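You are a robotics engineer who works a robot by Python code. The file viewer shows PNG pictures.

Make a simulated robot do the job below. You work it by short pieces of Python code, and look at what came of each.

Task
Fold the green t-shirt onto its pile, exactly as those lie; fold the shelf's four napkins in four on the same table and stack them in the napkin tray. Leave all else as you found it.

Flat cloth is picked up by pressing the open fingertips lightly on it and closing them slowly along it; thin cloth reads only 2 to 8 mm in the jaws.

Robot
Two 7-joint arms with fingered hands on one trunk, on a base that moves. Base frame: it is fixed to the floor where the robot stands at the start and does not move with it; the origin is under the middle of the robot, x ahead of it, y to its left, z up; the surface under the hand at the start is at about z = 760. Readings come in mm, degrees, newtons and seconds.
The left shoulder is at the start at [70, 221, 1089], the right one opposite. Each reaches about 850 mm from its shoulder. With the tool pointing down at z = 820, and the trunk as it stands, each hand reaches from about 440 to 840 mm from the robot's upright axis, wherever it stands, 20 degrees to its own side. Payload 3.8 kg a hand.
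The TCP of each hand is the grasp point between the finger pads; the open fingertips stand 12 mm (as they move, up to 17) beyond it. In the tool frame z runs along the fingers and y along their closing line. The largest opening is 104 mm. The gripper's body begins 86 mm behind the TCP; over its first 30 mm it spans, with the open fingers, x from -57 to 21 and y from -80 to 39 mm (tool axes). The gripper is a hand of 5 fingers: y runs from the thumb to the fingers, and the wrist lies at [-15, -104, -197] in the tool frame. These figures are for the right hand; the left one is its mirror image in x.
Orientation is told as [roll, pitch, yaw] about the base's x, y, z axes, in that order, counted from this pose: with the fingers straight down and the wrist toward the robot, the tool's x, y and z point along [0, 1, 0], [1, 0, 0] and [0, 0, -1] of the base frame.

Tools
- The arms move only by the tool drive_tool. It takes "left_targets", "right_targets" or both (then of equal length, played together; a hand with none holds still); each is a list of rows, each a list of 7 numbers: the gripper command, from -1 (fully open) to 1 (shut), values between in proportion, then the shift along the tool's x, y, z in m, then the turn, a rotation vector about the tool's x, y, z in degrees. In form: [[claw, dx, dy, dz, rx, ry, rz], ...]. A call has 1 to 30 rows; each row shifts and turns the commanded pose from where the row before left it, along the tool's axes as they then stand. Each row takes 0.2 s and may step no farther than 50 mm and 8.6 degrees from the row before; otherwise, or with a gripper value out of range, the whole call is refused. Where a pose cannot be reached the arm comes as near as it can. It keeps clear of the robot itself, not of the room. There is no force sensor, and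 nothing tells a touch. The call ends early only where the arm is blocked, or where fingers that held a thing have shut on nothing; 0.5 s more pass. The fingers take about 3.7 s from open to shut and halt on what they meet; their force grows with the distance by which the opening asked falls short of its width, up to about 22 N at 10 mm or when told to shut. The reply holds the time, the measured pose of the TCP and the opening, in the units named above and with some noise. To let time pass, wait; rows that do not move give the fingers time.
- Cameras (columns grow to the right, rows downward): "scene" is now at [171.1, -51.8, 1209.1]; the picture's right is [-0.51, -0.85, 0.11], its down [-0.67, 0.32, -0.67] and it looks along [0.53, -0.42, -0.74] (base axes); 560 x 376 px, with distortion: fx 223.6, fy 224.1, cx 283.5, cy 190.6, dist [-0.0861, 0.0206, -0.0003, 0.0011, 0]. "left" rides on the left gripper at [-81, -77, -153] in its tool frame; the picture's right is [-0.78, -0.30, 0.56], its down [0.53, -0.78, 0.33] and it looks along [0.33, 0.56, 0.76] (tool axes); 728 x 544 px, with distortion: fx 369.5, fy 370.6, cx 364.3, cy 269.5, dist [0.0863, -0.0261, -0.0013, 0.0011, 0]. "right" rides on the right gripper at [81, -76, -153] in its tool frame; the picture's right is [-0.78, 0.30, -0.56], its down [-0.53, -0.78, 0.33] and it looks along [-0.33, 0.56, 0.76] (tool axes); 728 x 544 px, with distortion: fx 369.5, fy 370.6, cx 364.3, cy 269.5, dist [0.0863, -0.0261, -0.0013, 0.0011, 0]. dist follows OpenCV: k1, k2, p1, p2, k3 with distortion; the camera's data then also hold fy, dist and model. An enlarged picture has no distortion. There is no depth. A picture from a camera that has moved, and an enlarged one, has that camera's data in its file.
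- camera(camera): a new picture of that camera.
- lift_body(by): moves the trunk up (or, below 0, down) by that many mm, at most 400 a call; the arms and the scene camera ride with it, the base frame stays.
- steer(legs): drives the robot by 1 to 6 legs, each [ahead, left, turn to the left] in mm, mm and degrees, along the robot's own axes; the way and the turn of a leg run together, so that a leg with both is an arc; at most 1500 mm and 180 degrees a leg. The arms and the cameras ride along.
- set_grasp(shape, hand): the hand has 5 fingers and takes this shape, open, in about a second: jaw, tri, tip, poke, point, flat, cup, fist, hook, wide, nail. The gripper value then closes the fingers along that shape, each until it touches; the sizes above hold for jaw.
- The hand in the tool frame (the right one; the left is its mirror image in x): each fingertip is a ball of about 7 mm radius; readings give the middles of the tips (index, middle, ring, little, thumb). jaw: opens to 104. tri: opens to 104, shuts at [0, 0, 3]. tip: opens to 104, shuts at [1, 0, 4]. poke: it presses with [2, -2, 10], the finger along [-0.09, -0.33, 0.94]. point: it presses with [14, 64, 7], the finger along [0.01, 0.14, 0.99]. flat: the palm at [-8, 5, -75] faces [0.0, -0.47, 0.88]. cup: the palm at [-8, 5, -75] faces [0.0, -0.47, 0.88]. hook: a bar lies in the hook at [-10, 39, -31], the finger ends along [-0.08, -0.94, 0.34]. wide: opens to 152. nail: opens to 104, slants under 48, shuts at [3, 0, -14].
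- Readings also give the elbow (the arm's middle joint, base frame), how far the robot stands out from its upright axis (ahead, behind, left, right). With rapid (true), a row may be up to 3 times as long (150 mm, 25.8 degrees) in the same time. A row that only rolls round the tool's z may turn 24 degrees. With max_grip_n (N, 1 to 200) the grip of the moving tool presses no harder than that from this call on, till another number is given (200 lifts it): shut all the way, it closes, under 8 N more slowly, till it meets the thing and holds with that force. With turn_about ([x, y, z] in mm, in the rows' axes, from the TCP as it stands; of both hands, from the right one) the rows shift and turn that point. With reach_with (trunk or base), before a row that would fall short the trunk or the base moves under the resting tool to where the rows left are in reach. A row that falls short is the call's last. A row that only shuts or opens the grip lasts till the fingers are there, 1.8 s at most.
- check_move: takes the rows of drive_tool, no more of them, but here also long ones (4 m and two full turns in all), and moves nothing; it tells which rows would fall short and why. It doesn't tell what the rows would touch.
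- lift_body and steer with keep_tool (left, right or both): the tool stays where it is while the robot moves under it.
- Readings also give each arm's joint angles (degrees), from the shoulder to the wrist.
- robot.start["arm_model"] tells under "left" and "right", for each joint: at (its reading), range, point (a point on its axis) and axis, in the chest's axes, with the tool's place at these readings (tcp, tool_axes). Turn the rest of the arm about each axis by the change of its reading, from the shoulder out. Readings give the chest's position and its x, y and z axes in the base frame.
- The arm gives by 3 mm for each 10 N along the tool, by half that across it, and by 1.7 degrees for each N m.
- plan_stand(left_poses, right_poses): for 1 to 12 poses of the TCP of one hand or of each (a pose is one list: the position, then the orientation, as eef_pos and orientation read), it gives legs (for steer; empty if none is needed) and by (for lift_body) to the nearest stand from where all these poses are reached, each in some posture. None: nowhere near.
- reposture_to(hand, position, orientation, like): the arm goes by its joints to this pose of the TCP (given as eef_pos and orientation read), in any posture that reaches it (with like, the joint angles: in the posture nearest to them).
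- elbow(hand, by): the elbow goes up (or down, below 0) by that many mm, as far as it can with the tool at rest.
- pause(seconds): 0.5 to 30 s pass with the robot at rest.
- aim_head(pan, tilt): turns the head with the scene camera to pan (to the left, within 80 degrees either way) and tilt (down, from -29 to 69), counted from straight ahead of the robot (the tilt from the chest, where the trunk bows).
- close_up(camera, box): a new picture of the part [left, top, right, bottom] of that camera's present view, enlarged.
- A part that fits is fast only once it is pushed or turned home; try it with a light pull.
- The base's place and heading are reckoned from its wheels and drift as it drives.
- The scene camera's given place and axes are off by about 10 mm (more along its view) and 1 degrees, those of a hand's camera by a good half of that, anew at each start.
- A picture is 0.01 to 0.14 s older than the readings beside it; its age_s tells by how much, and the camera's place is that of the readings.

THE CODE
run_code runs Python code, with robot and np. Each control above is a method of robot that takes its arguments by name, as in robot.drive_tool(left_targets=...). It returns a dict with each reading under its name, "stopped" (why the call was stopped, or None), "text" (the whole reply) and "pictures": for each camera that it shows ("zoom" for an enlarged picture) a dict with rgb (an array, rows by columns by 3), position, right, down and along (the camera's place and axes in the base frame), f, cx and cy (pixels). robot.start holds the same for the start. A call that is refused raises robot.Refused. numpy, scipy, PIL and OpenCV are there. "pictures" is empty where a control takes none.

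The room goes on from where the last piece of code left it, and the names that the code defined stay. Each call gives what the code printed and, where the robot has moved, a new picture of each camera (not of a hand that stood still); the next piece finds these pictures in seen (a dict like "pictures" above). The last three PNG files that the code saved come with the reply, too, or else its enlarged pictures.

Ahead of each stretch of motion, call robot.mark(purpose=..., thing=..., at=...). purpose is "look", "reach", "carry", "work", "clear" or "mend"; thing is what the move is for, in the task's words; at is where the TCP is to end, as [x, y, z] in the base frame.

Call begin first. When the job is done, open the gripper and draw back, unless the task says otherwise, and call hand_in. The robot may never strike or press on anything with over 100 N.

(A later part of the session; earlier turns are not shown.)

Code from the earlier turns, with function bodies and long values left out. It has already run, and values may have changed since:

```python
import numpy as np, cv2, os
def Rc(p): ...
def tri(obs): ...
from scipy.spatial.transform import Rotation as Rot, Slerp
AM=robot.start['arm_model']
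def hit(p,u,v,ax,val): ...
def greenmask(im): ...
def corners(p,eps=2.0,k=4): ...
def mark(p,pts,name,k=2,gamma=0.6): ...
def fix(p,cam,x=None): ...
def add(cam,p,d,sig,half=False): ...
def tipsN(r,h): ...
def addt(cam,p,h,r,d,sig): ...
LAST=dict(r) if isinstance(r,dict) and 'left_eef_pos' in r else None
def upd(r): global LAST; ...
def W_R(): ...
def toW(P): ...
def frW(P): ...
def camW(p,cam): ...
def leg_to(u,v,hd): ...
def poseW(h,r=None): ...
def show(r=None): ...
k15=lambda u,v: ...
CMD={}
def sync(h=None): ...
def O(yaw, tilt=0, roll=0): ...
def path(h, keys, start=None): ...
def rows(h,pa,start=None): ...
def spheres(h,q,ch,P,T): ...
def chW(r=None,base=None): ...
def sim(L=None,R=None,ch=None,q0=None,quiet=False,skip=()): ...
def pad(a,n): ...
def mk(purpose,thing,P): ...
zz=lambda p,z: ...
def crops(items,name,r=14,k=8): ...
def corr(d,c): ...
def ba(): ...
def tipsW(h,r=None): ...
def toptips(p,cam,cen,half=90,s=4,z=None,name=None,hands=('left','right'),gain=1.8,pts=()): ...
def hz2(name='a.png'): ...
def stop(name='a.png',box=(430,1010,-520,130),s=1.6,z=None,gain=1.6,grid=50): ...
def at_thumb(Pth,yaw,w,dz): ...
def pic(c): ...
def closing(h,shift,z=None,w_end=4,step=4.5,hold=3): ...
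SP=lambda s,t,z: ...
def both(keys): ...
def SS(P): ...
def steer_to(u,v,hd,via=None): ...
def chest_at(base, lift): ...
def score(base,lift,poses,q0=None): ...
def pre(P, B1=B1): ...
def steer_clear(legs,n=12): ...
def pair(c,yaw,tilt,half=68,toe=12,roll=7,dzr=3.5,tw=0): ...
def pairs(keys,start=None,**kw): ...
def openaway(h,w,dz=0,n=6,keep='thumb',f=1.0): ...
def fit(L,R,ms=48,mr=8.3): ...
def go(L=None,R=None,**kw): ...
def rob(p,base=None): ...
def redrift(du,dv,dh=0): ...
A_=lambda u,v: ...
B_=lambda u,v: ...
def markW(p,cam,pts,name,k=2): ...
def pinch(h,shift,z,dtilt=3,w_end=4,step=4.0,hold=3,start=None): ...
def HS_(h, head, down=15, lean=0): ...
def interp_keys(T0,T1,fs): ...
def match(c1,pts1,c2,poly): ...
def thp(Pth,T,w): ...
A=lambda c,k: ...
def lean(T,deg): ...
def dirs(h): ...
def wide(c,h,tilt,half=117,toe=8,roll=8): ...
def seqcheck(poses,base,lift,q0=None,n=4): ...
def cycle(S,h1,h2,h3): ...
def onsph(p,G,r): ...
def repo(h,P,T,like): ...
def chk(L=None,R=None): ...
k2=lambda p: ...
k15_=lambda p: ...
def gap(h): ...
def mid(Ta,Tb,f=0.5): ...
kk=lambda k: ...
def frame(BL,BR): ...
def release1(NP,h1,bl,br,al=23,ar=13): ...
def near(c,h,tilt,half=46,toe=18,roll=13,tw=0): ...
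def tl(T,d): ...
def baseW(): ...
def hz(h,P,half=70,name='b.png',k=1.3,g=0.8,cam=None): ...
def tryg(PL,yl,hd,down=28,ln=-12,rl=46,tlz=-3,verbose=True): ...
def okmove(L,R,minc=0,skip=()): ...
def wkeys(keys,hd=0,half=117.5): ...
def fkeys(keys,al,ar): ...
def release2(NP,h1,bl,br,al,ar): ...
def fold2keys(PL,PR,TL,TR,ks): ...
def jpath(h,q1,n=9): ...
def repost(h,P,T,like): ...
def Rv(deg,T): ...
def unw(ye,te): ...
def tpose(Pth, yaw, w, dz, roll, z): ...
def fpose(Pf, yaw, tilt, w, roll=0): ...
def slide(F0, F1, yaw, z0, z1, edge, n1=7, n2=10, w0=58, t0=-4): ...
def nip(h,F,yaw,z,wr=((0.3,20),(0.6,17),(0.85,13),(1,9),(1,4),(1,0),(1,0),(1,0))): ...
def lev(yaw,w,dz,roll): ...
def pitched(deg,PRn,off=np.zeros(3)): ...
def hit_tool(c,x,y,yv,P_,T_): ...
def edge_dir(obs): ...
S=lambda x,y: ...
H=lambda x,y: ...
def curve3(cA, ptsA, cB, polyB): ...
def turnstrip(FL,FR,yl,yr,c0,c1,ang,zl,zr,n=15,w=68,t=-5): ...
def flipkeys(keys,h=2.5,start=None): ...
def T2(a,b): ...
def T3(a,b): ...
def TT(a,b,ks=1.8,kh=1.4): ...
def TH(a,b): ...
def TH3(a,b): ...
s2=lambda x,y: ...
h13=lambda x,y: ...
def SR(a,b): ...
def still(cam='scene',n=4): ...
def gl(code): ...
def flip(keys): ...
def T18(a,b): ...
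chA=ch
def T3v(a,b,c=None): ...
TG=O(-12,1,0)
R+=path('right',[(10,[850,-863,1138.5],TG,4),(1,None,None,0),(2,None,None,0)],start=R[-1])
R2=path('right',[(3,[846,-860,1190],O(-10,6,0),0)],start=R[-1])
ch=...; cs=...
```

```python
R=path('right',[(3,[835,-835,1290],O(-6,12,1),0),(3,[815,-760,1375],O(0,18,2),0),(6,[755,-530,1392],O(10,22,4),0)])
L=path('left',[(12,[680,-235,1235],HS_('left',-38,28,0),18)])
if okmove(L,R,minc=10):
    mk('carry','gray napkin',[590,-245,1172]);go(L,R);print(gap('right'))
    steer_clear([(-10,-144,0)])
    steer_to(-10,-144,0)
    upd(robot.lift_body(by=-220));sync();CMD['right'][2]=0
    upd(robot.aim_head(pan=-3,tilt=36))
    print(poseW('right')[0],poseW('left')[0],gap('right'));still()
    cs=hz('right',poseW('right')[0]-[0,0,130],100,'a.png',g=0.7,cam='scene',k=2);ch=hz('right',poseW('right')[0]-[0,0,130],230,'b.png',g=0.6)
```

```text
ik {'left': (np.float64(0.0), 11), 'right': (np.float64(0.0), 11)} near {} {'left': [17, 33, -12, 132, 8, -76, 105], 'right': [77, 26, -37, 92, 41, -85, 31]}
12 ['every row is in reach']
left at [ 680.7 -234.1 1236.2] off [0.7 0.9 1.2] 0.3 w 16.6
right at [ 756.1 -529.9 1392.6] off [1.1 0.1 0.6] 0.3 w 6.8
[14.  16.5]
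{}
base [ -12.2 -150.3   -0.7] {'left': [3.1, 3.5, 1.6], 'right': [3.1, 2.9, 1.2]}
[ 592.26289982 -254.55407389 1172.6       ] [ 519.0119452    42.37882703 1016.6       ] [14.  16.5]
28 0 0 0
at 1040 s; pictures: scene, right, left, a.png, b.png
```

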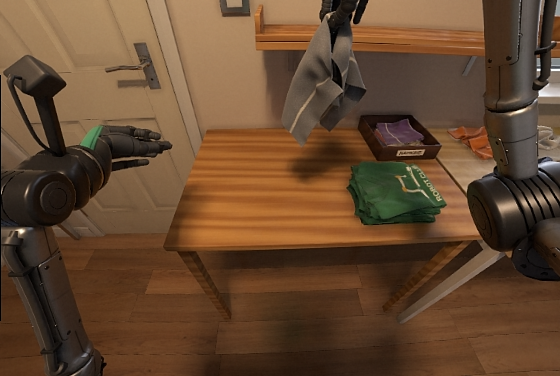

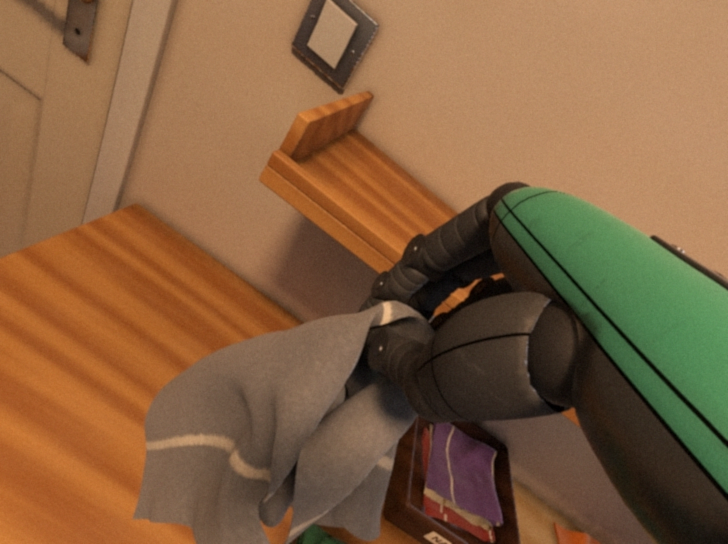

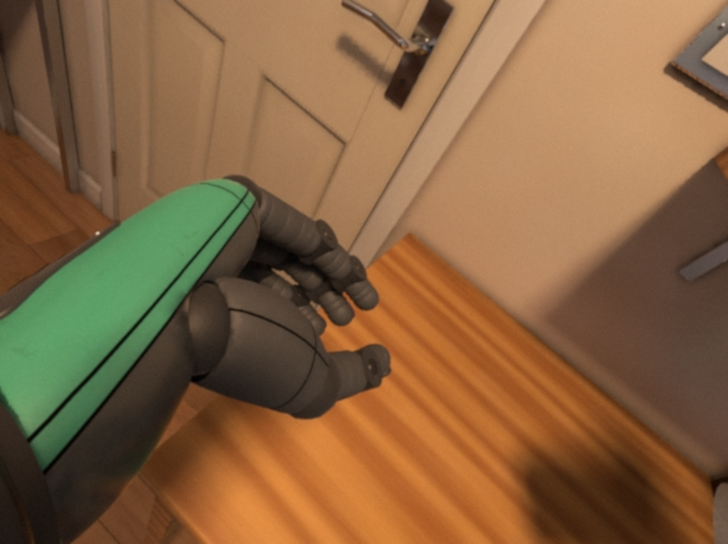

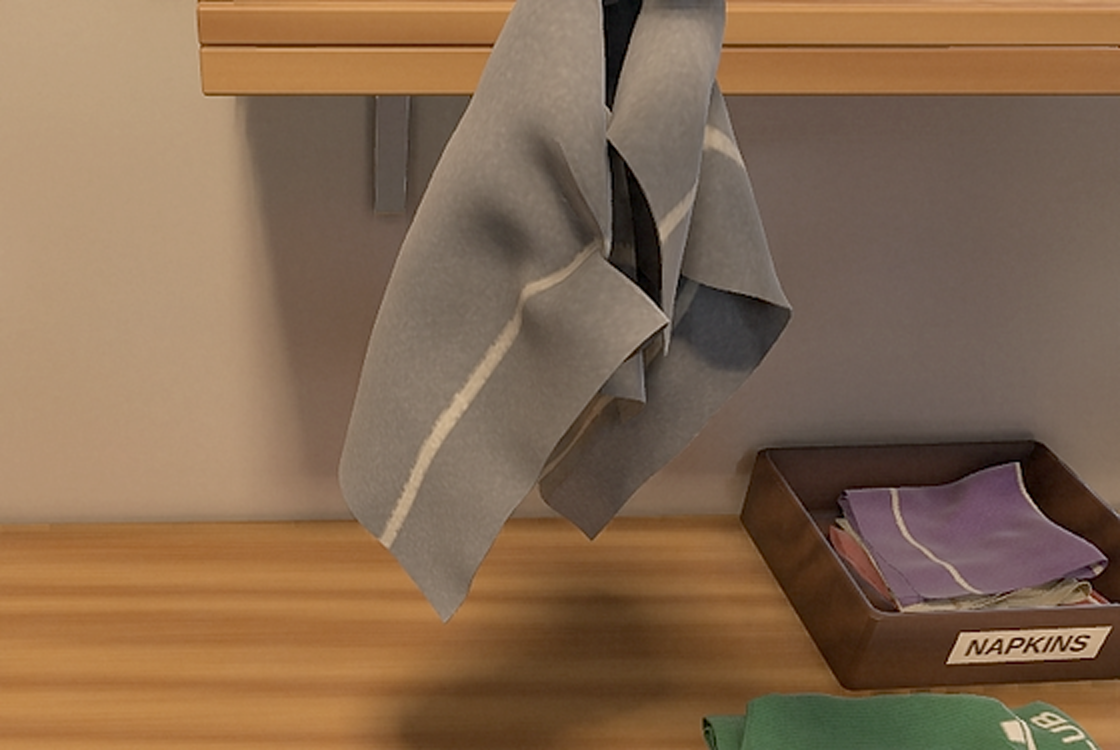

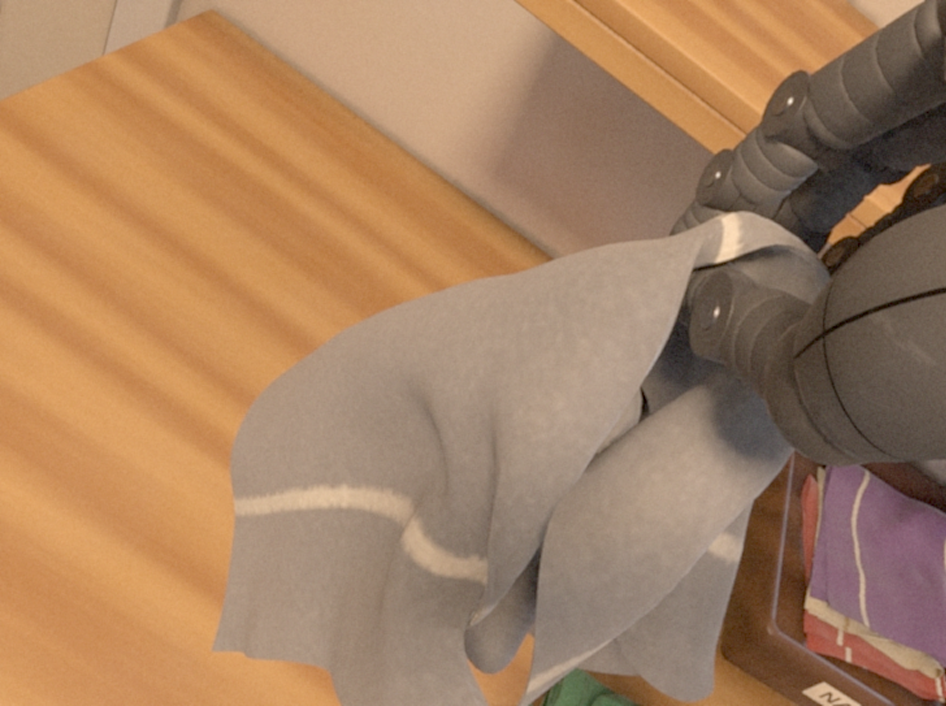

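```python
B,e=tri([(cs,*s2(445,622)),(ch,*h13(213,650))]);print(B,e)
print('stripe end',tri([(cs,*s2(387,546)),(ch,*h13(234,507))]))
cs=hz('right',B+[0,0,25],45,'a.png',g=0.7,cam='scene',k=2);ch=hz('right',B+[0,-10,25],110,'b.png',g=0.6)
```

```text
[ 556.6 -216.5  969.5] [0.3, 0.3]
stripe end (array([ 586.9, -194.9,  985.5]), [1.0, 1.0])
at 1040 s; pictures: a.png, b.png
```

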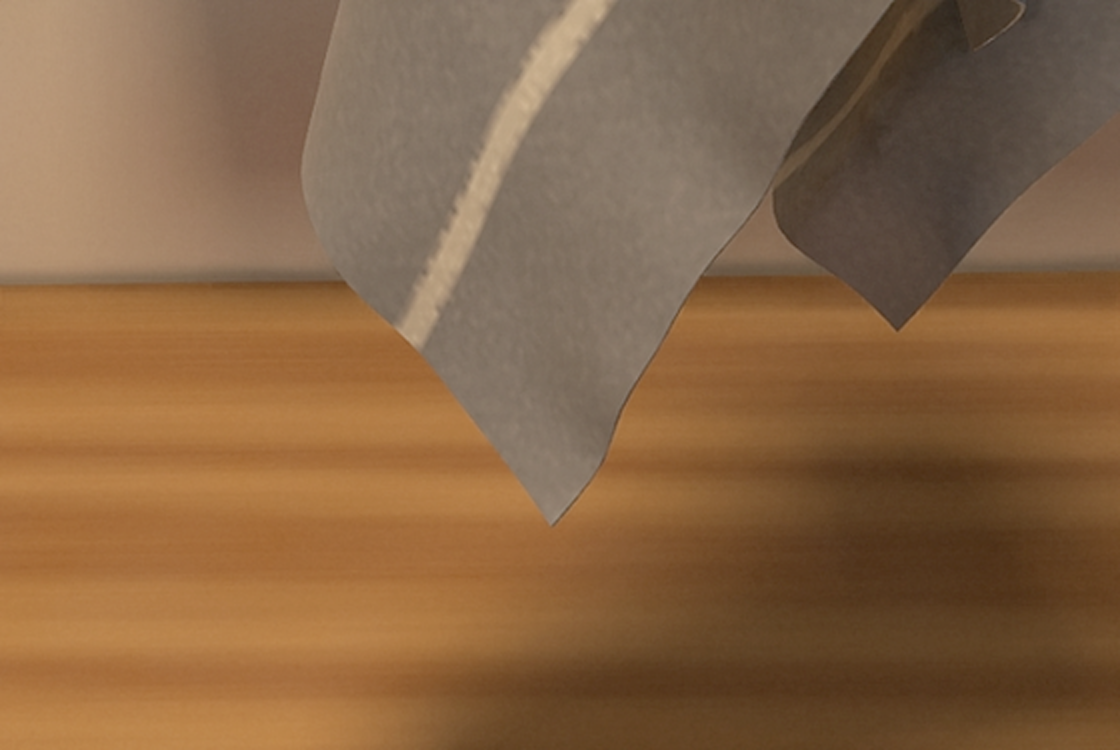

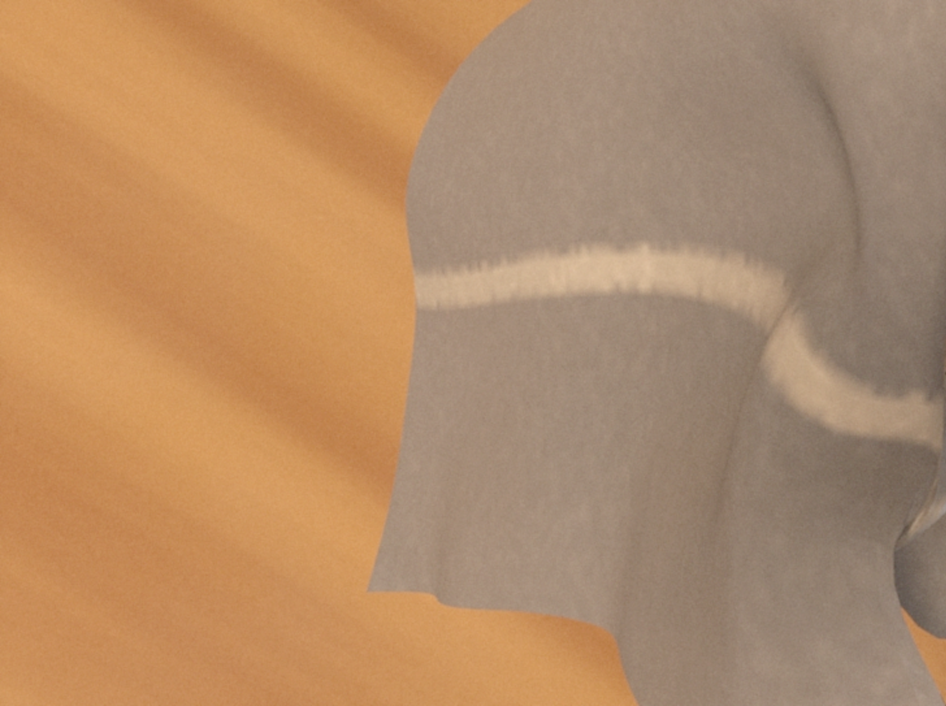

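```python
B,e=tri([(cs,*s2(553,527)),(ch,*h13(367,591))]);St,e2_=tri([(cs,*s2(409,339)),(ch,*h13(416,291))]);print(B,e,St,e2_,np.linalg.norm(St-B))
print('e2',curve3(cs,np.array([(578,497),(604,458),(622,408),(660,340),(715,260),(770,190)])/2,ch,np.array([(367,591),(432,594),(443,604),(520,612),(610,630),(622,670),(638,705)])/1.3))
print('e1',curve3(cs,np.array([(515,475),(475,420),(440,372),(345,280)])/2,ch,np.array([(367,591),(385,530),(402,450),(413,350),(416,291),(406,200)])/1.3))
print('stripe',curve3(cs,np.array([(440,275),(478,190),(520,95)])/2,ch,np.array([(416,291),(520,280),(620,268),(700,275),(780,300),(790,370),(840,415),(935,425)])/1.3))
```

```text
[ 556.5 -216.4  968.3] [0.5, 0.5] [ 587.  -194.5  985.8] [0.3, 0.3] 41.42595804565056
e2 [([557.0, -221.0, 974.0], 0.0), ([556.0, -224.0, 982.0], 0.0), ([552.0, -226.0, 994.0], 0.0), ([550.0, -230.0, 1007.0], 0.1), ([548.0, -237.0, 1022.0], 0.1), ([545.0, -243.0, 1035.0], 0.0)]
e1 [([565.0, -211.0, 973.0], 0.1), ([574.0, -205.0, 978.0], 0.0), ([580.0, -200.0, 983.0], 0.1), ([594.0, -184.0, 993.0], 0.1)]
stripe [([585.0, -199.0, 999.0], 0.0), ([581.0, -204.0, 1016.0], 0.0), ([577.0, -210.0, 1034.0], 0.1)]
at 1040 s; pictures: none, as the robot has not moved
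```

```python
P0,T0=poseW('right');e1_=(St-B)/np.linalg.norm(St-B);e2v=np.array([-0.12,-0.38,0.92]);e2v/=np.linalg.norm(e2v)
def plan(ang,Pn):
    Rz=Rot.from_euler('z',ang,degrees=True).as_matrix();Pn=np.array(Pn,float);Bn=Pn+Rz@(B-P0);a=Rz@e1_;b=Rz@e2v
    G=Bn+16*a+16*b;hd=np.degrees(np.arctan2(a[1],a[0]));TG=HS_('left',hd,-12,-10)
    R=path('right',[(8,Pn,Rz@CMD['right'][1],0)])
    L=path('left',[(4,[520,-60,1000],mid(CMD['left'][1],TG,0.5),18),(4,G-55*TG[:,2],TG,20),(3,G,TG,18)])
    print(ang,Pn,Bn.round(),round(hd),np.cross(a,b).round(2),TG[:,1].round(2));return L,R,okmove(L,R,minc=10)
for ang,Pn in [(-55,[570,-230,1180]),(-62,[570,-240,1180]),(-62,[560,-200,1160])]: L,R,ok=plan(ang,Pn)
```

```text
-55 [ 570. -230. 1180.] [ 581. -179.  976.] -19 [-0.22 -0.95 -0.22] [ 0.36  0.92 -0.17]
ik {'left': (np.float64(11.9), 0), 'right': (np.float64(0.2), 4)} near {} {'left': [19, -20, -35, 97, -87, -53, 166], 'right': [134, 16, -95, 86, 62, -112, 99]}
11 ['every row is in reach']
-62 [ 570. -240. 1180.] [ 587. -191.  976.] -26 [-0.34 -0.91 -0.22] [ 0.47  0.87 -0.17]
ik {'left': (np.float64(11.7), 0), 'right': (np.float64(0.1), 5)} near {} {'left': [17, -20, -33, 99, -82, -45, 162], 'right': [139, 13, -103, 81, 69, -112, 104]}
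11 ['every row is in reach']
-62 [ 560. -200. 1160.] [ 577. -151.  956.] -26 [-0.34 -0.91 -0.22] [ 0.47  0.87 -0.17]
ik {'left': (np.float64(11.5), 0), 'right': (np.float64(0.3), 2)} near {} {'left': [9, -20, -28, 105, -83, -36, 161], 'right': [139, 7, -104, 80, 73, -112, 109]}
11 ['every row is in reach']
at 1040 s; pictures: scene
```

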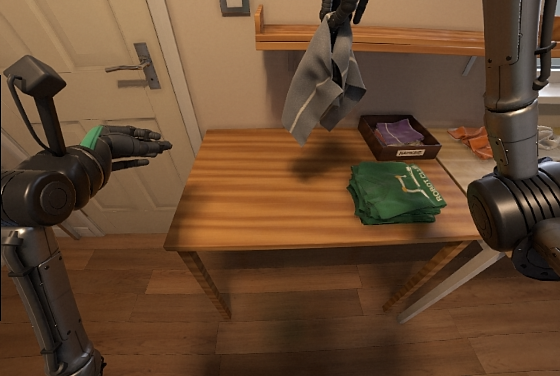

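```python
def plan2(ang,Pn,dt,dh,pitch,chk=False):
    Rz=Rot.from_euler('z',ang,degrees=True).as_matrix();Pn=np.array(Pn,float);Bn=Pn+Rz@(B-P0);a=Rz@e1_;b=Rz@e2v
    G=Bn+16*a+16*b;hd=np.degrees(np.arctan2(a[1],a[0]));TG=HS_('left',hd+dh,pitch,-10)
    R=path('right',[(8,Pn,tl(Rz@CMD['right'][1],dt),0)])
    L=path('left',[(4,[530,-50,990],mid(CMD['left'][1],TG,0.5),18),(4,G-55*TG[:,2],TG,20),(3,G,TG,18)])
    print(ang,Pn,Bn.round(),round(hd),end=' ');sim(*fit(L,R));return L,R
for ang,Pn,dt,dh,pitch in [(-50,[570,-250,1120],0,-12,-5),(-55,[560,-250,1110],-8,-12,-5),(-60,[560,-270,1110],-8,-10,-5),(-55,[540,-250,1110],0,-12,-8),(-55,[600,-240,1110],0,-12,-8),(-65,[580,-280,1110],-5,-8,-8)]: plan2(ang,Pn,dt,dh,pitch)
print(AM['right'] if False else [j['range'] for j in robot.start['arm_model']['right']['joints']] if 'joints' in robot.start['arm_model']['right'] else robot.start['arm_model']['right'].keys())
```

```text
-50 [ 570. -250. 1120.] [ 576. -198.  916.] -14 ik {'left': (np.float64(8.2), 0), 'right': (np.float64(0.2), 5)} near {} {'left': [13, -20, -33, 97, -83, -45, 161], 'right': [122, 25, -89, 98, 52, -112, 99]}
-55 [ 560. -250. 1110.] [ 571. -199.  906.] -19 ik {'left': (np.float64(7.6), 0), 'right': (np.float64(0.2), 4)} near {} {'left': [9, -20, -31, 100, -80, -37, 157], 'right': [125, 24, -91, 95, 62, -112, 103]}
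-60 [ 560. -270. 1110.] [ 575. -220.  906.] -24 ik {'left': (np.float64(8.1), 0), 'right': (np.float64(0.3), 4)} near {} {'left': [11, -20, -32, 97, -77, -36, 157], 'right': [128, 25, -95, 94, 66, -112, 107]}
-55 [ 540. -250. 1110.] [ 551. -199.  906.] -19 ik {'left': (np.float64(6.4), 0), 'right': (np.float64(0.3), 3)} near {} {'left': [4, -20, -32, 102, -87, -35, 164], 'right': [132, 23, -99, 102, 63, -112, 111]}
-55 [ 600. -240. 1110.] [ 611. -189.  906.] -19 ik {'left': (np.float64(10.8), 0), 'right': (np.float64(0.1), 6)} near {} {'left': [16, -20, -26, 92, -82, -33, 164], 'right': [120, 18, -90, 87, 49, -112, 100]}
-65 [ 580. -280. 1110.] [ 599. -231.  906.] -29 ik {'left': (np.float64(10.4), 0), 'right': (np.float64(0.2), 3)} near {} {'left': [16, -20, -30, 91, -79, -31, 163], 'right': [130, 21, -100, 88, 65, -112, 108]}
dict_keys(['at', 'range', 'point', 'axis', 'slides', 'tcp', 'tool_axes'])
at 1040 s; pictures: none, as the robot has not moved
```

```python
def plan3(ang,Pn,pitch,dh=0):
    Rz=Rot.from_euler('z',ang,degrees=True).as_matrix();Pn=np.array(Pn,float);Bn=Pn+Rz@(B-P0);a=Rz@e1_;b=Rz@e2v
    nn=np.cross(a,b);nn/=np.linalg.norm(nn);G=Bn+16*a+16*b;hd=np.degrees(np.arctan2(nn[1],nn[0]))-90;TG=HS_('left',hd+dh,-pitch,0)
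    R=path('right',[(8,Pn,Rz@CMD['right'][1],0)])
    L=path('left',[(4,[530,-20,990],mid(CMD['left'][1],TG,0.5),18),(4,G-55*TG[:,2],TG,20),(3,G,TG,18)])
    print(ang,Pn,Bn.round(),round(hd),nn.round(2),TG[:,1].round(2),end=' ');sim(*fit(L,R));return L,R
for ang,Pn,pitch in [(40,[600,-200,1200],45),(55,[600,-200,1200],45),(55,[600,-200,1200],60),(25,[600,-180,1200],50),(70,[620,-180,1200],40),(0,[590,-200,1220],55)]: plan3(ang,Pn,pitch)
print(robot.start['arm_model']['left']['range'])
```

```text
40 [ 600. -200. 1200.] [ 548. -194.  996.] -98 [ 0.97 -0.14 -0.22] [ 0.99 -0.15  0.  ] ik {'left': (np.float64(7.3), 0), 'right': (np.float64(0.3), 5)} near {('left', 'table'): (4, 15, 'wrist')} {'left': [22, -18, -1, 87, 109, -52, 13], 'right': [88, 12, -18, 79, 63, -92, -8]}
55 [ 600. -200. 1200.] [ 548. -207.  996.] -83 [ 0.97  0.11 -0.22] [0.99 0.12 0.  ] ik {'left': (np.float64(8.1), 0), 'right': (np.float64(0.0), 18)} near {('left', 'table'): (9, 15, 'wrist')} {'left': [16, -19, -8, 92, 119, -36, -5], 'right': [92, 10, -16, 66, 72, -95, -24]}
55 [ 600. -200. 1200.] [ 548. -207.  996.] -83 [ 0.97  0.11 -0.22] [0.99 0.12 0.  ] ik {'left': (np.float64(8.6), 0), 'right': (np.float64(0.0), 18)} near {('left', 'table'): (-22, 15, 'wrist')} {'left': [41, 14, -56, 82, 54, 49, 105], 'right': [92, 10, -16, 66, 72, -95, -24]}
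25 [ 600. -180. 1200.] [ 551. -161.  996.] -113 [ 0.9  -0.39 -0.22] [ 0.92 -0.4   0.  ] ik {'left': (np.float64(6.4), 0), 'right': (np.float64(0.1), 18)} near {('left', 'table'): (-10, 15, 'wrist')} {'left': [31, -18, 8, 76, 109, -69, 25], 'right': [87, 11, -23, 88, 49, -91, 9]}
70 [ 620. -180. 1200.] [ 572. -201.  996.] -68 [ 0.91  0.36 -0.22] [0.93 0.37 0.  ] ik {'left': (np.float64(9.4), 0), 'right': (np.float64(0.3), 15)} near {('left', 'table'): (31, 15, 'wrist')} {'left': [26, 7, -35, 94, 46, 22, 81], 'right': [106, 3, -17, 33, 78, -98, -47]}
0 [ 590. -200. 1220.] [ 554. -162. 1016.] -138 [ 0.65 -0.73 -0.22] [ 0.66 -0.75  0.  ] ik {'left': (np.float64(3.9), 0), 'right': (np.float64(0.0), 18)} near {('left', 'table'): (-2, 15, 'wrist')} {'left': [46, -19, 16, 57, 107, -89, 39], 'right': [91, 11, -30, 94, 31, -101, 31]}
[[-66.0, 170.0], [-23.0, 147.0], [-147.0, 147.0], [2.0, 144.0], [-164.0, 164.0], [-115.0, 115.0], [-172.0, 172.0]]
at 1040 s; pictures: none, as the robot has not moved
```

```python
ang=62;Rz=Rot.from_euler('z',ang,degrees=True).as_matrix();Pn=np.array([590,-205,1245.]);Bn=Pn+Rz@(B-P0);a_=Rz@e1_;b_=Rz@e2v
nn=np.cross(a_,b_);nn/=np.linalg.norm(nn);G=Bn+16*a_+16*b_
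TG=HS_('left',-70,-46,-8);print(Bn,nn,TG.round(2),a_,b_)
R=path('right',[(10,Pn,Rz@CMD['right'][1],0)])
L=path('left',[(5,[535,-30,1010],mid(CMD['left'][1],TG,0.5),18),(6,G-62*TG[:,2],TG,20)])
Lx=path('left',[(3,G,TG,18)],start=L[-1])
if okmove(L+Lx,R,minc=15):
    mk('reach','gray napkin',G);go(L,R);still();print(LAST['left_joint angles'],LAST['right_joint angles'])
    cs=hz('right',Bn+[0,15,0],50,'a.png',g=0.7,cam='scene',k=2);ch=hz('right',Bn+[0,10,0],110,'b.png',g=0.6);cl=hz('left',Bn+[0,5,0],130,'c.png',g=0.6)
```

```text
[ 539.52228783 -218.66451361 1040.7       ] [ 0.94874586  0.22991111 -0.21684597] [[ 0.11  0.96  0.24]
 [-0.72  0.24 -0.65]
 [-0.69 -0.1   0.72]] [-0.1211238   0.89826115  0.42244044] [ 0.27846044 -0.28361646  0.91761729]
ik {'left': (np.float64(5.0), 0), 'right': (np.float64(0.1), 9)} near {} {'left': [24, 6, -36, 103, 62, 17, 72], 'right': [102, 8, -15, 53, 76, -100, -30]}
14 ['every row is in reach']
left at [ 527.3 -168.8 1015.8] off [ 0.  -0.4 -1.7] 0.3 w 18.6
right at [ 591.  -205.1 1243. ] off [ 1.  -0.1 -2. ] 0.4 w 6.6
7 1 0 0 [15.2, 7.7, -30.4, 104.7, 30.3, 17.6, 102.6] [103.3, 11.9, -22.8, 52.8, 84.5, -96.4, -29.6]
at 1046 s; pictures: scene, right, left, a.png, b.png, c.png
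```

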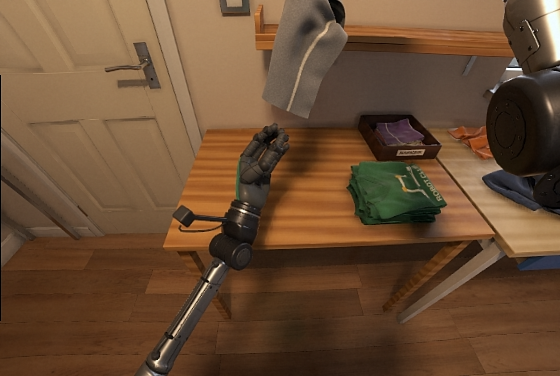

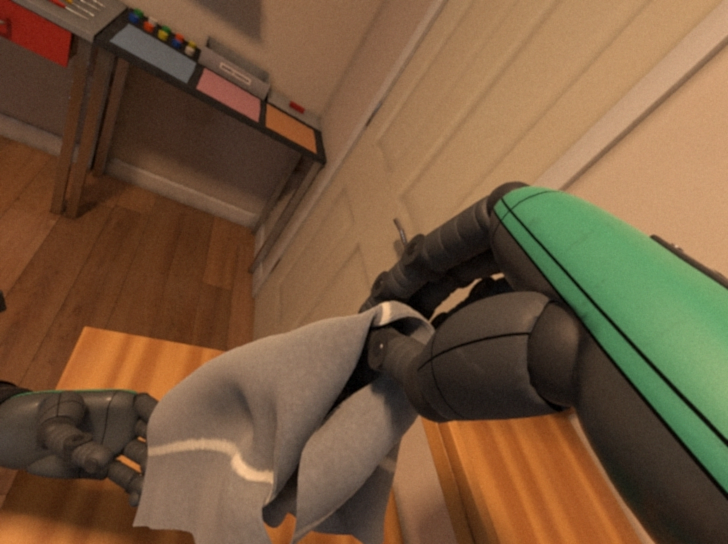

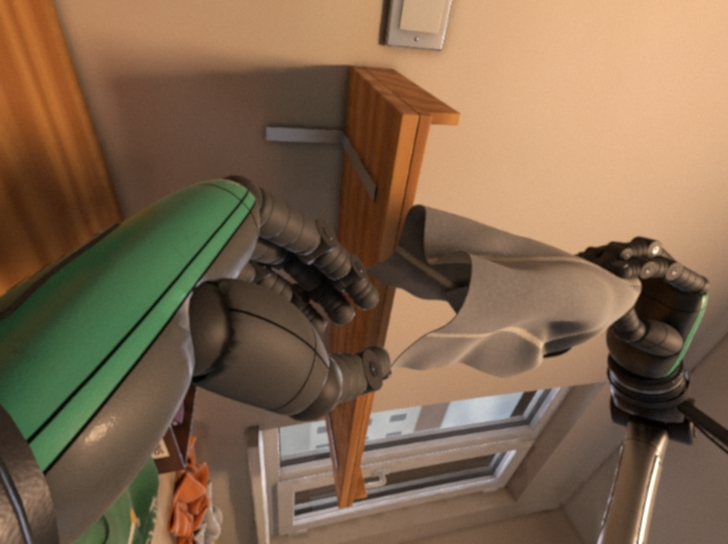

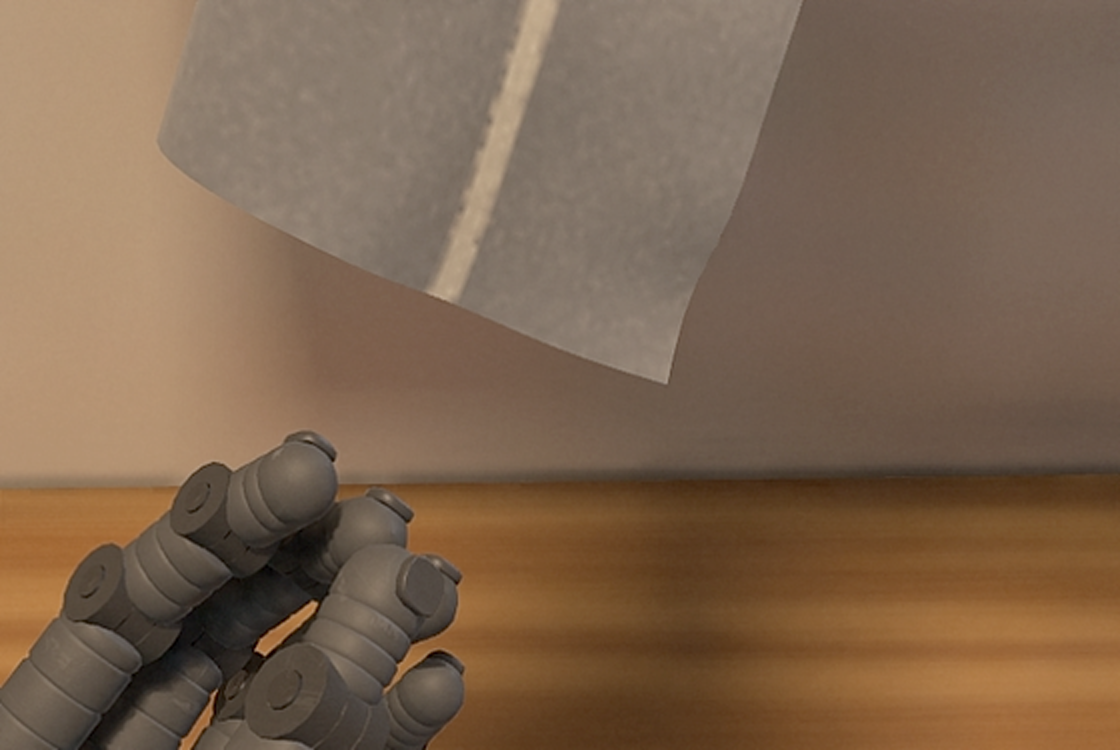

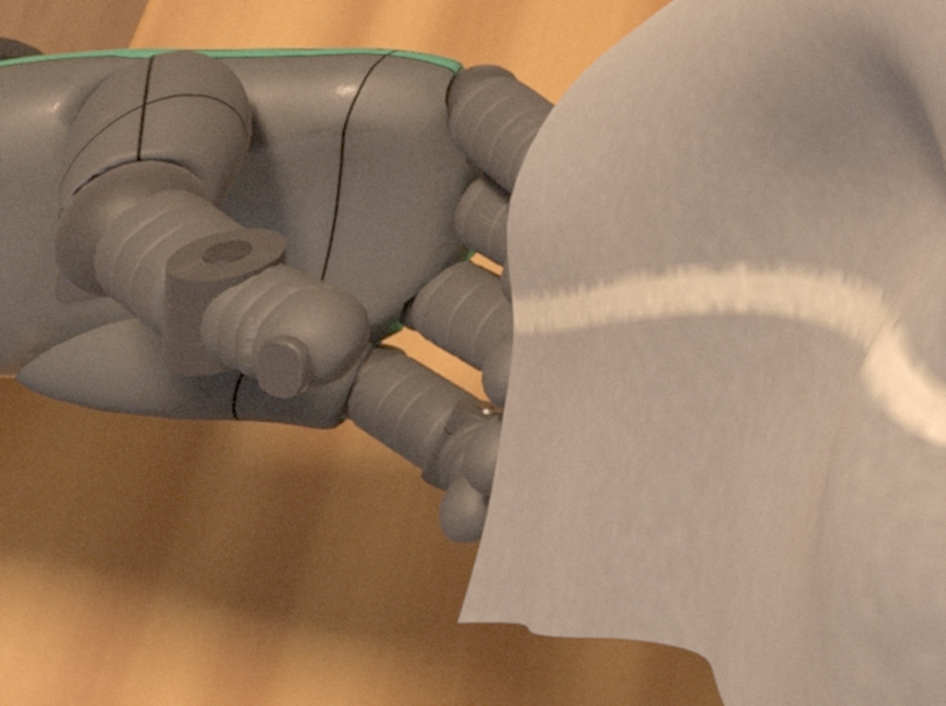

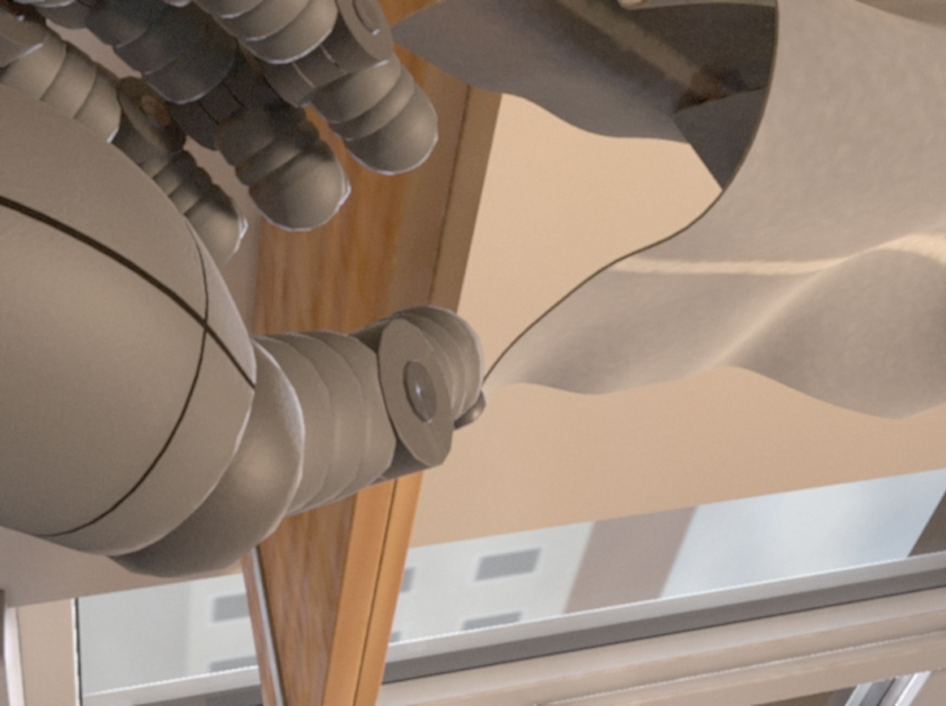

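```python
def T33(a,b,c): return tri([(cs,*s2(*a)),(ch,*h13(*b)),(cl,*h13(*c))])
B2=T33((668,384),(457,623),(480,388));S2=T33((443,297),(514,316),(618,262));print(B2,S2)
print(SR((668,384),(457,623)),SR((443,297),(514,316)),tri([(cs,*s2(668,384)),(cl,*h13(480,388))]),tri([(cs,*s2(443,297)),(cl,*h13(618,262))]))
tp=tipsW('left');th_=SR((383,592),(318,332));print('thumb',th_[0]-tp[4],th_[1],'index',tri([(cs,*s2(295,483)),(cl,*h13(388,125))])[0]-tp[0])
print('e2',curve3(cs,np.array([(675,350),(690,298),(718,248),(745,180)])/2,ch,np.array([(457,623),(525,626),(535,635),(620,640),(705,657),(722,705)])/1.3))
```

```text
(array([ 539.4, -221.1, 1041.9]), [0.5, 0.4, 0.4]) (array([ 535.3, -184.7, 1057.9]), [0.9, 1.5, 2.4])
(array([ 539.8, -221.1, 1041.3]), [0.2, 0.2]) (array([ 536.1, -183.9, 1058.5]), [0.3, 0.3]) (array([ 538.9, -220.9, 1041.9]), [0.3, 0.3]) (array([ 534.6, -185.2, 1057.7]), [1.6, 1.6])
thumb [2.39047963 2.03876016 0.63378778] [0.5, 0.5] index [ 0.43268372  0.57641571 -0.62538168]
e2 [([541.0, -222.0, 1046.0], 0.0), ([545.0, -224.0, 1053.0], 0.0), ([539.0, -227.0, 1064.0], 0.0), ([538.0, -230.0, 1075.0], 0.0)]
at 1046 s; pictures: none, as the robot has not moved
```

```python
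TG=HS_('left',-74,-48,-6);Gc=np.array([539.5,-211.5,1064.]);Pg=Gc-3.5*TG[:,2]+[0,0.4,1.7]
L=path('left',[(2,Pg-TG[:,2]*26+[1.5,0,0],TG,20),(3,Pg,TG,18),(4,Pg,TG,0),(2,None,None,0)])
if okmove(L,None,minc=10):
    go(L,None,max_grip_n=18);print(gap('left'),LAST['left_fingertips'])
    cl=hz('left',poseW('left')[0],90,'a.png',g=0.6,k=1.3);cs=hz('right',poseW('left')[0],26,'c.png',g=0.65,cam='scene',k=1.6)
```

```text
ik {'left': (np.float64(0.2), 2), 'right': (0, 0)} near {} {'left': [22, 1, -32, 102, 30, 14, 102], 'right': [103, 12, -23, 53, 84, -96, -30]}
11 ['every row is in reach']
left at [ 539.3 -209.5 1061.4] off [ 0.4 -0.7 -1.7] 0.2 w 0.0
[12.5 12. ] [[-11.4, 2.0, 3.5], [10.7, 1.9, 4.7], [27.2, -1.5, 1.3], [42.4, 1.1, -11.6], [0.0, -3.0, 2.3]]
at 1050 s; pictures: scene, left, a.png, c.png
```

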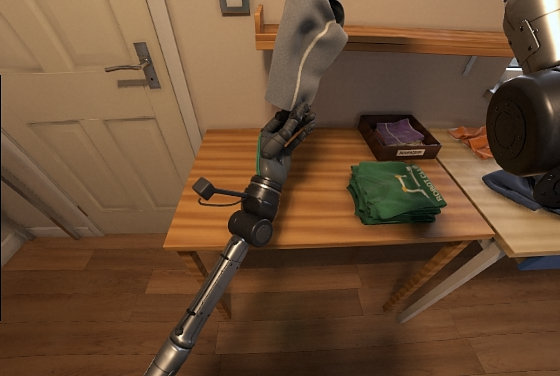

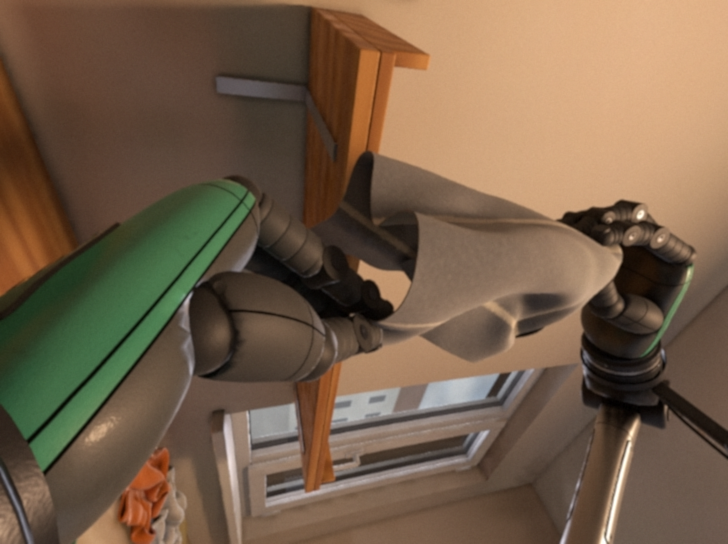

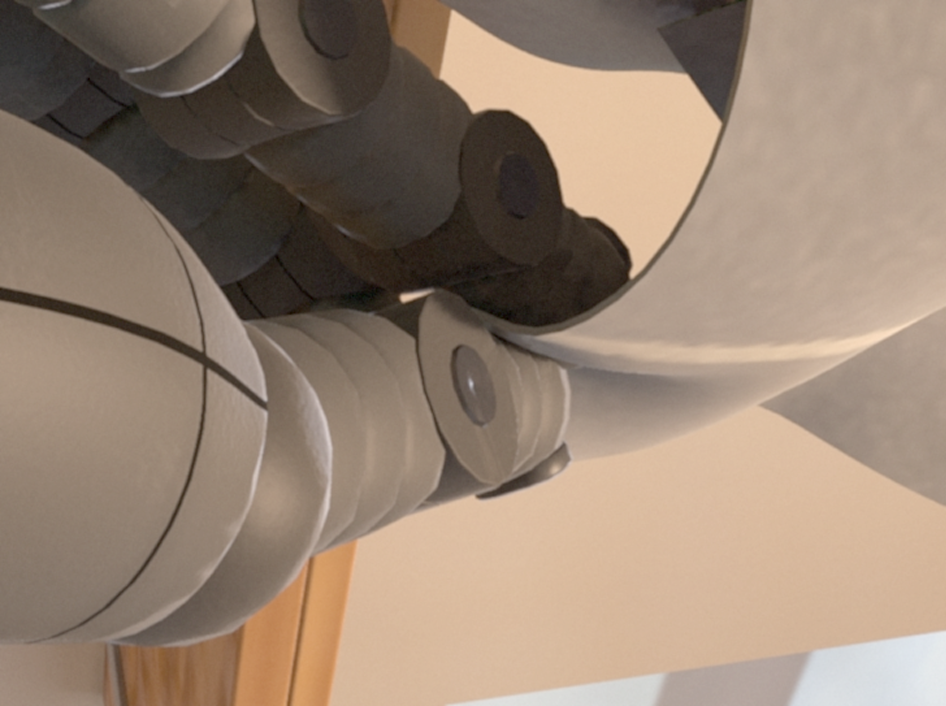

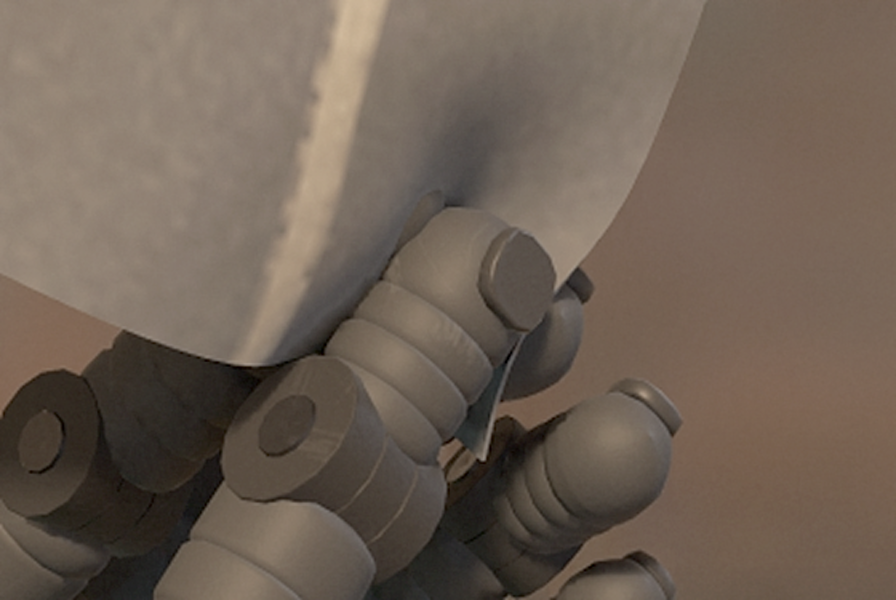

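```python
TLh=O(-14,25,-4);Ta=CMD['left'][1];Tb=CMD['right'][1]
L=path('left',[(5,[545,-160,1085],mid(Ta,TLh,0.36),0),(5,[570,-125,1130],mid(Ta,TLh,0.72),0),(4,[586,-120,1155],TLh,0),(3,[590,-112,1168],TLh,0)])
R=path('right',[(5,[592,-270,1200],O(60,24,10),0),(5,[588,-290,1125],O(46,28,16),0),(4,[585,-285,1100],O(42,30,20),22),(3,[560,-330,1055],mid(O(42,30,20),HS_('right',50,20),0.35),22),(6,[520,-275,935],HS_('right',50,20),18)])
print([round(np.linalg.norm(a[0]-b[0])) for a,b in zip(L,R)])
if okmove(L,R,minc=10):
    mk('carry','gray napkin',L[-1][0]);go(L,R);print(gap('left'),LAST['left_joint angles'],LAST['right_joint angles']);still(n=6)
    cs=hz('right',poseW('left')[0]-[0,0,200],125,'a.png',g=0.7,cam='scene',k=2)
```

```text
[182, 176, 172, 169, 166, 162, 159, 159, 163, 166, 167, 168, 170, 174, 193, 224, 247]
ik {'left': (np.float64(0.0), 45), 'right': (np.float64(0.2), 15)} near {} {'left': [101, 34, -57, 104, 51, -79, 49], 'right': [2, -3, -3, 135, 10, -54, 66]}
46 ['every row is in reach']
left at [ 587.7 -119.  1158. ] off [-0.1 -1.1 -1.8] 0.2 w 0.0
right at [ 579.7 -295.9 1085.1] off [ 0.1  0.8 -3. ] 0.5 w 19.8
left at [ 590.6 -112.9 1166.6] off [ 0.6 -0.9 -1.4] 0.1 w 0.0
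right at [ 519.5 -273.5  933.2] off [-0.5  1.5 -1.8] 0.2 w 16.8
[11.8 11.6] [100.7, 34.2, -57.5, 103.8, 51.0, -79.1, 49.5] [2.4, 8.0, -6.5, 135.5, 7.2, -52.0, 78.7]
317 139 0 0 0 0
at 1063 s; pictures: scene, right, left, a.png
```

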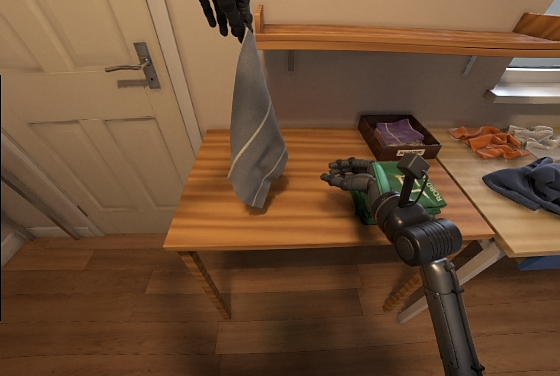

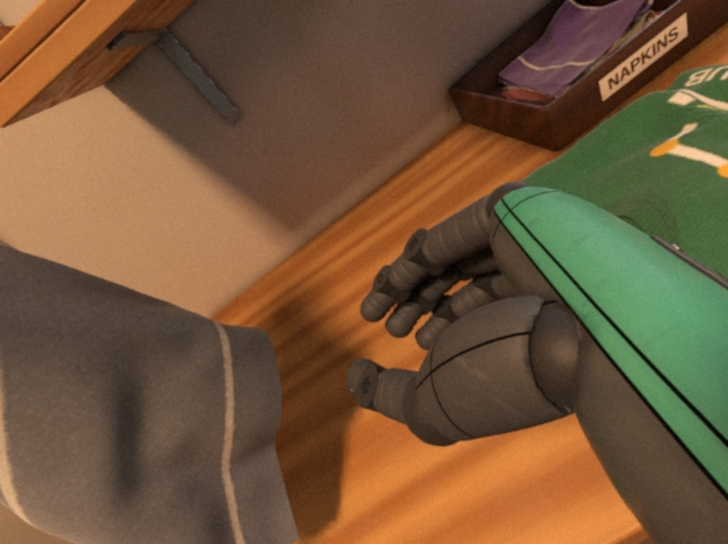

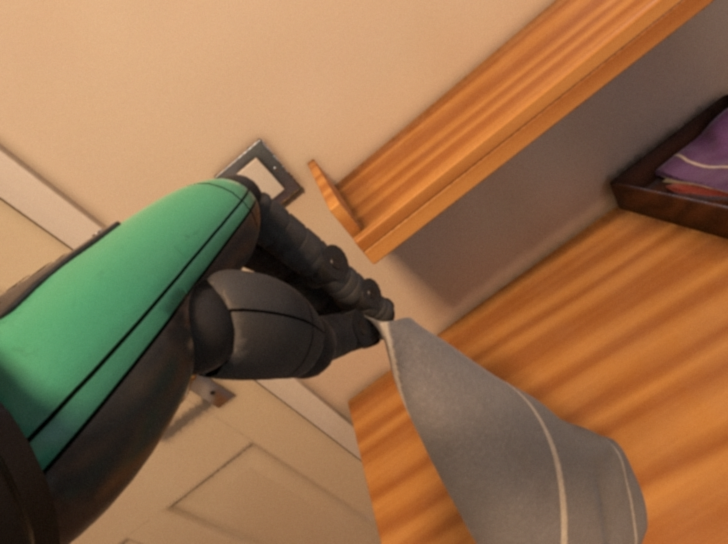

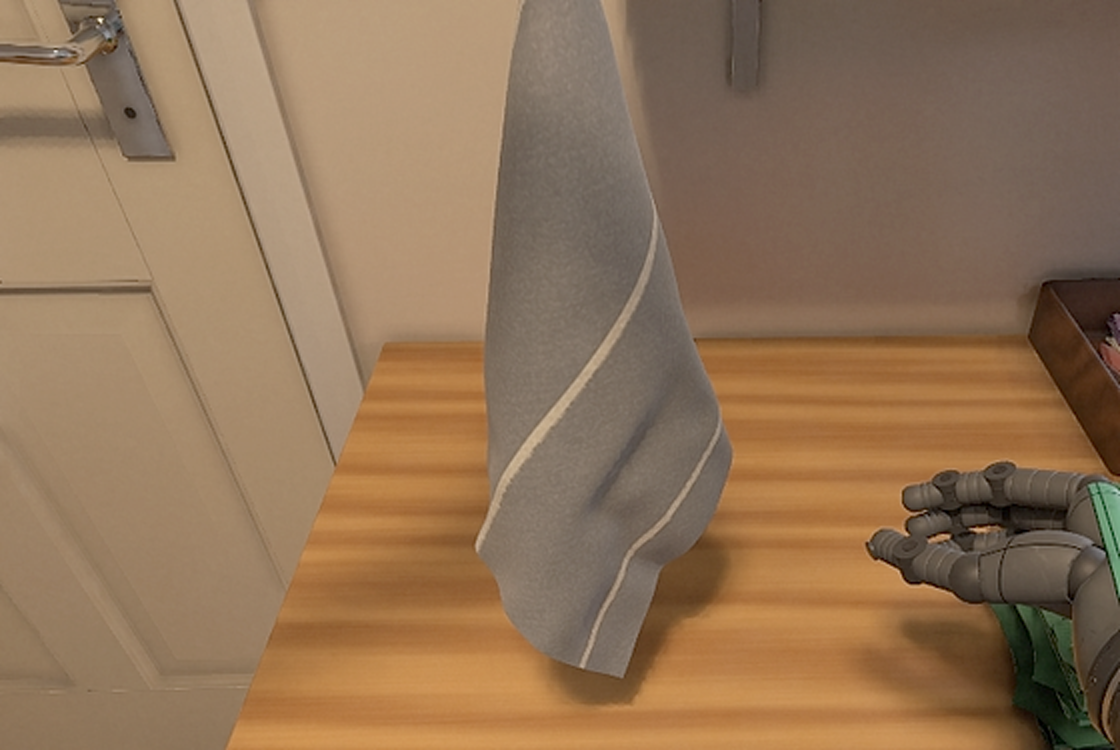

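```python
TLh=O(-92,22,-4)
L=path('left',[(10,[590,-108,1172],TLh,0)])
if okmove(L,None,minc=10):
    mk('carry','gray napkin',L[-1][0]);go(L,None);print(gap('left'),LAST['left_joint angles']);still(n=6)
    cs=hz('right',poseW('left')[0]-[0,0,230],100,'a.png',g=0.7,cam='scene',k=2)
```

```text
ik {'left': (np.float64(0.3), 9), 'right': (0, 0)} near {} {'left': [106, 14, -44, 40, 111, -97, -53], 'right': [2, 8, -6, 136, 7, -52, 79]}
10 ['every row is in reach']
left at [ 590.5 -109.1 1170.2] off [ 0.5 -1.1 -1.8] 0.1 w 0.0
[12.5 10.1] [105.2, 13.7, -42.5, 39.3, 109.7, -97.9, -52.6]
667 308 0 0 0 0
at 1067 s; pictures: scene, left, a.png
```

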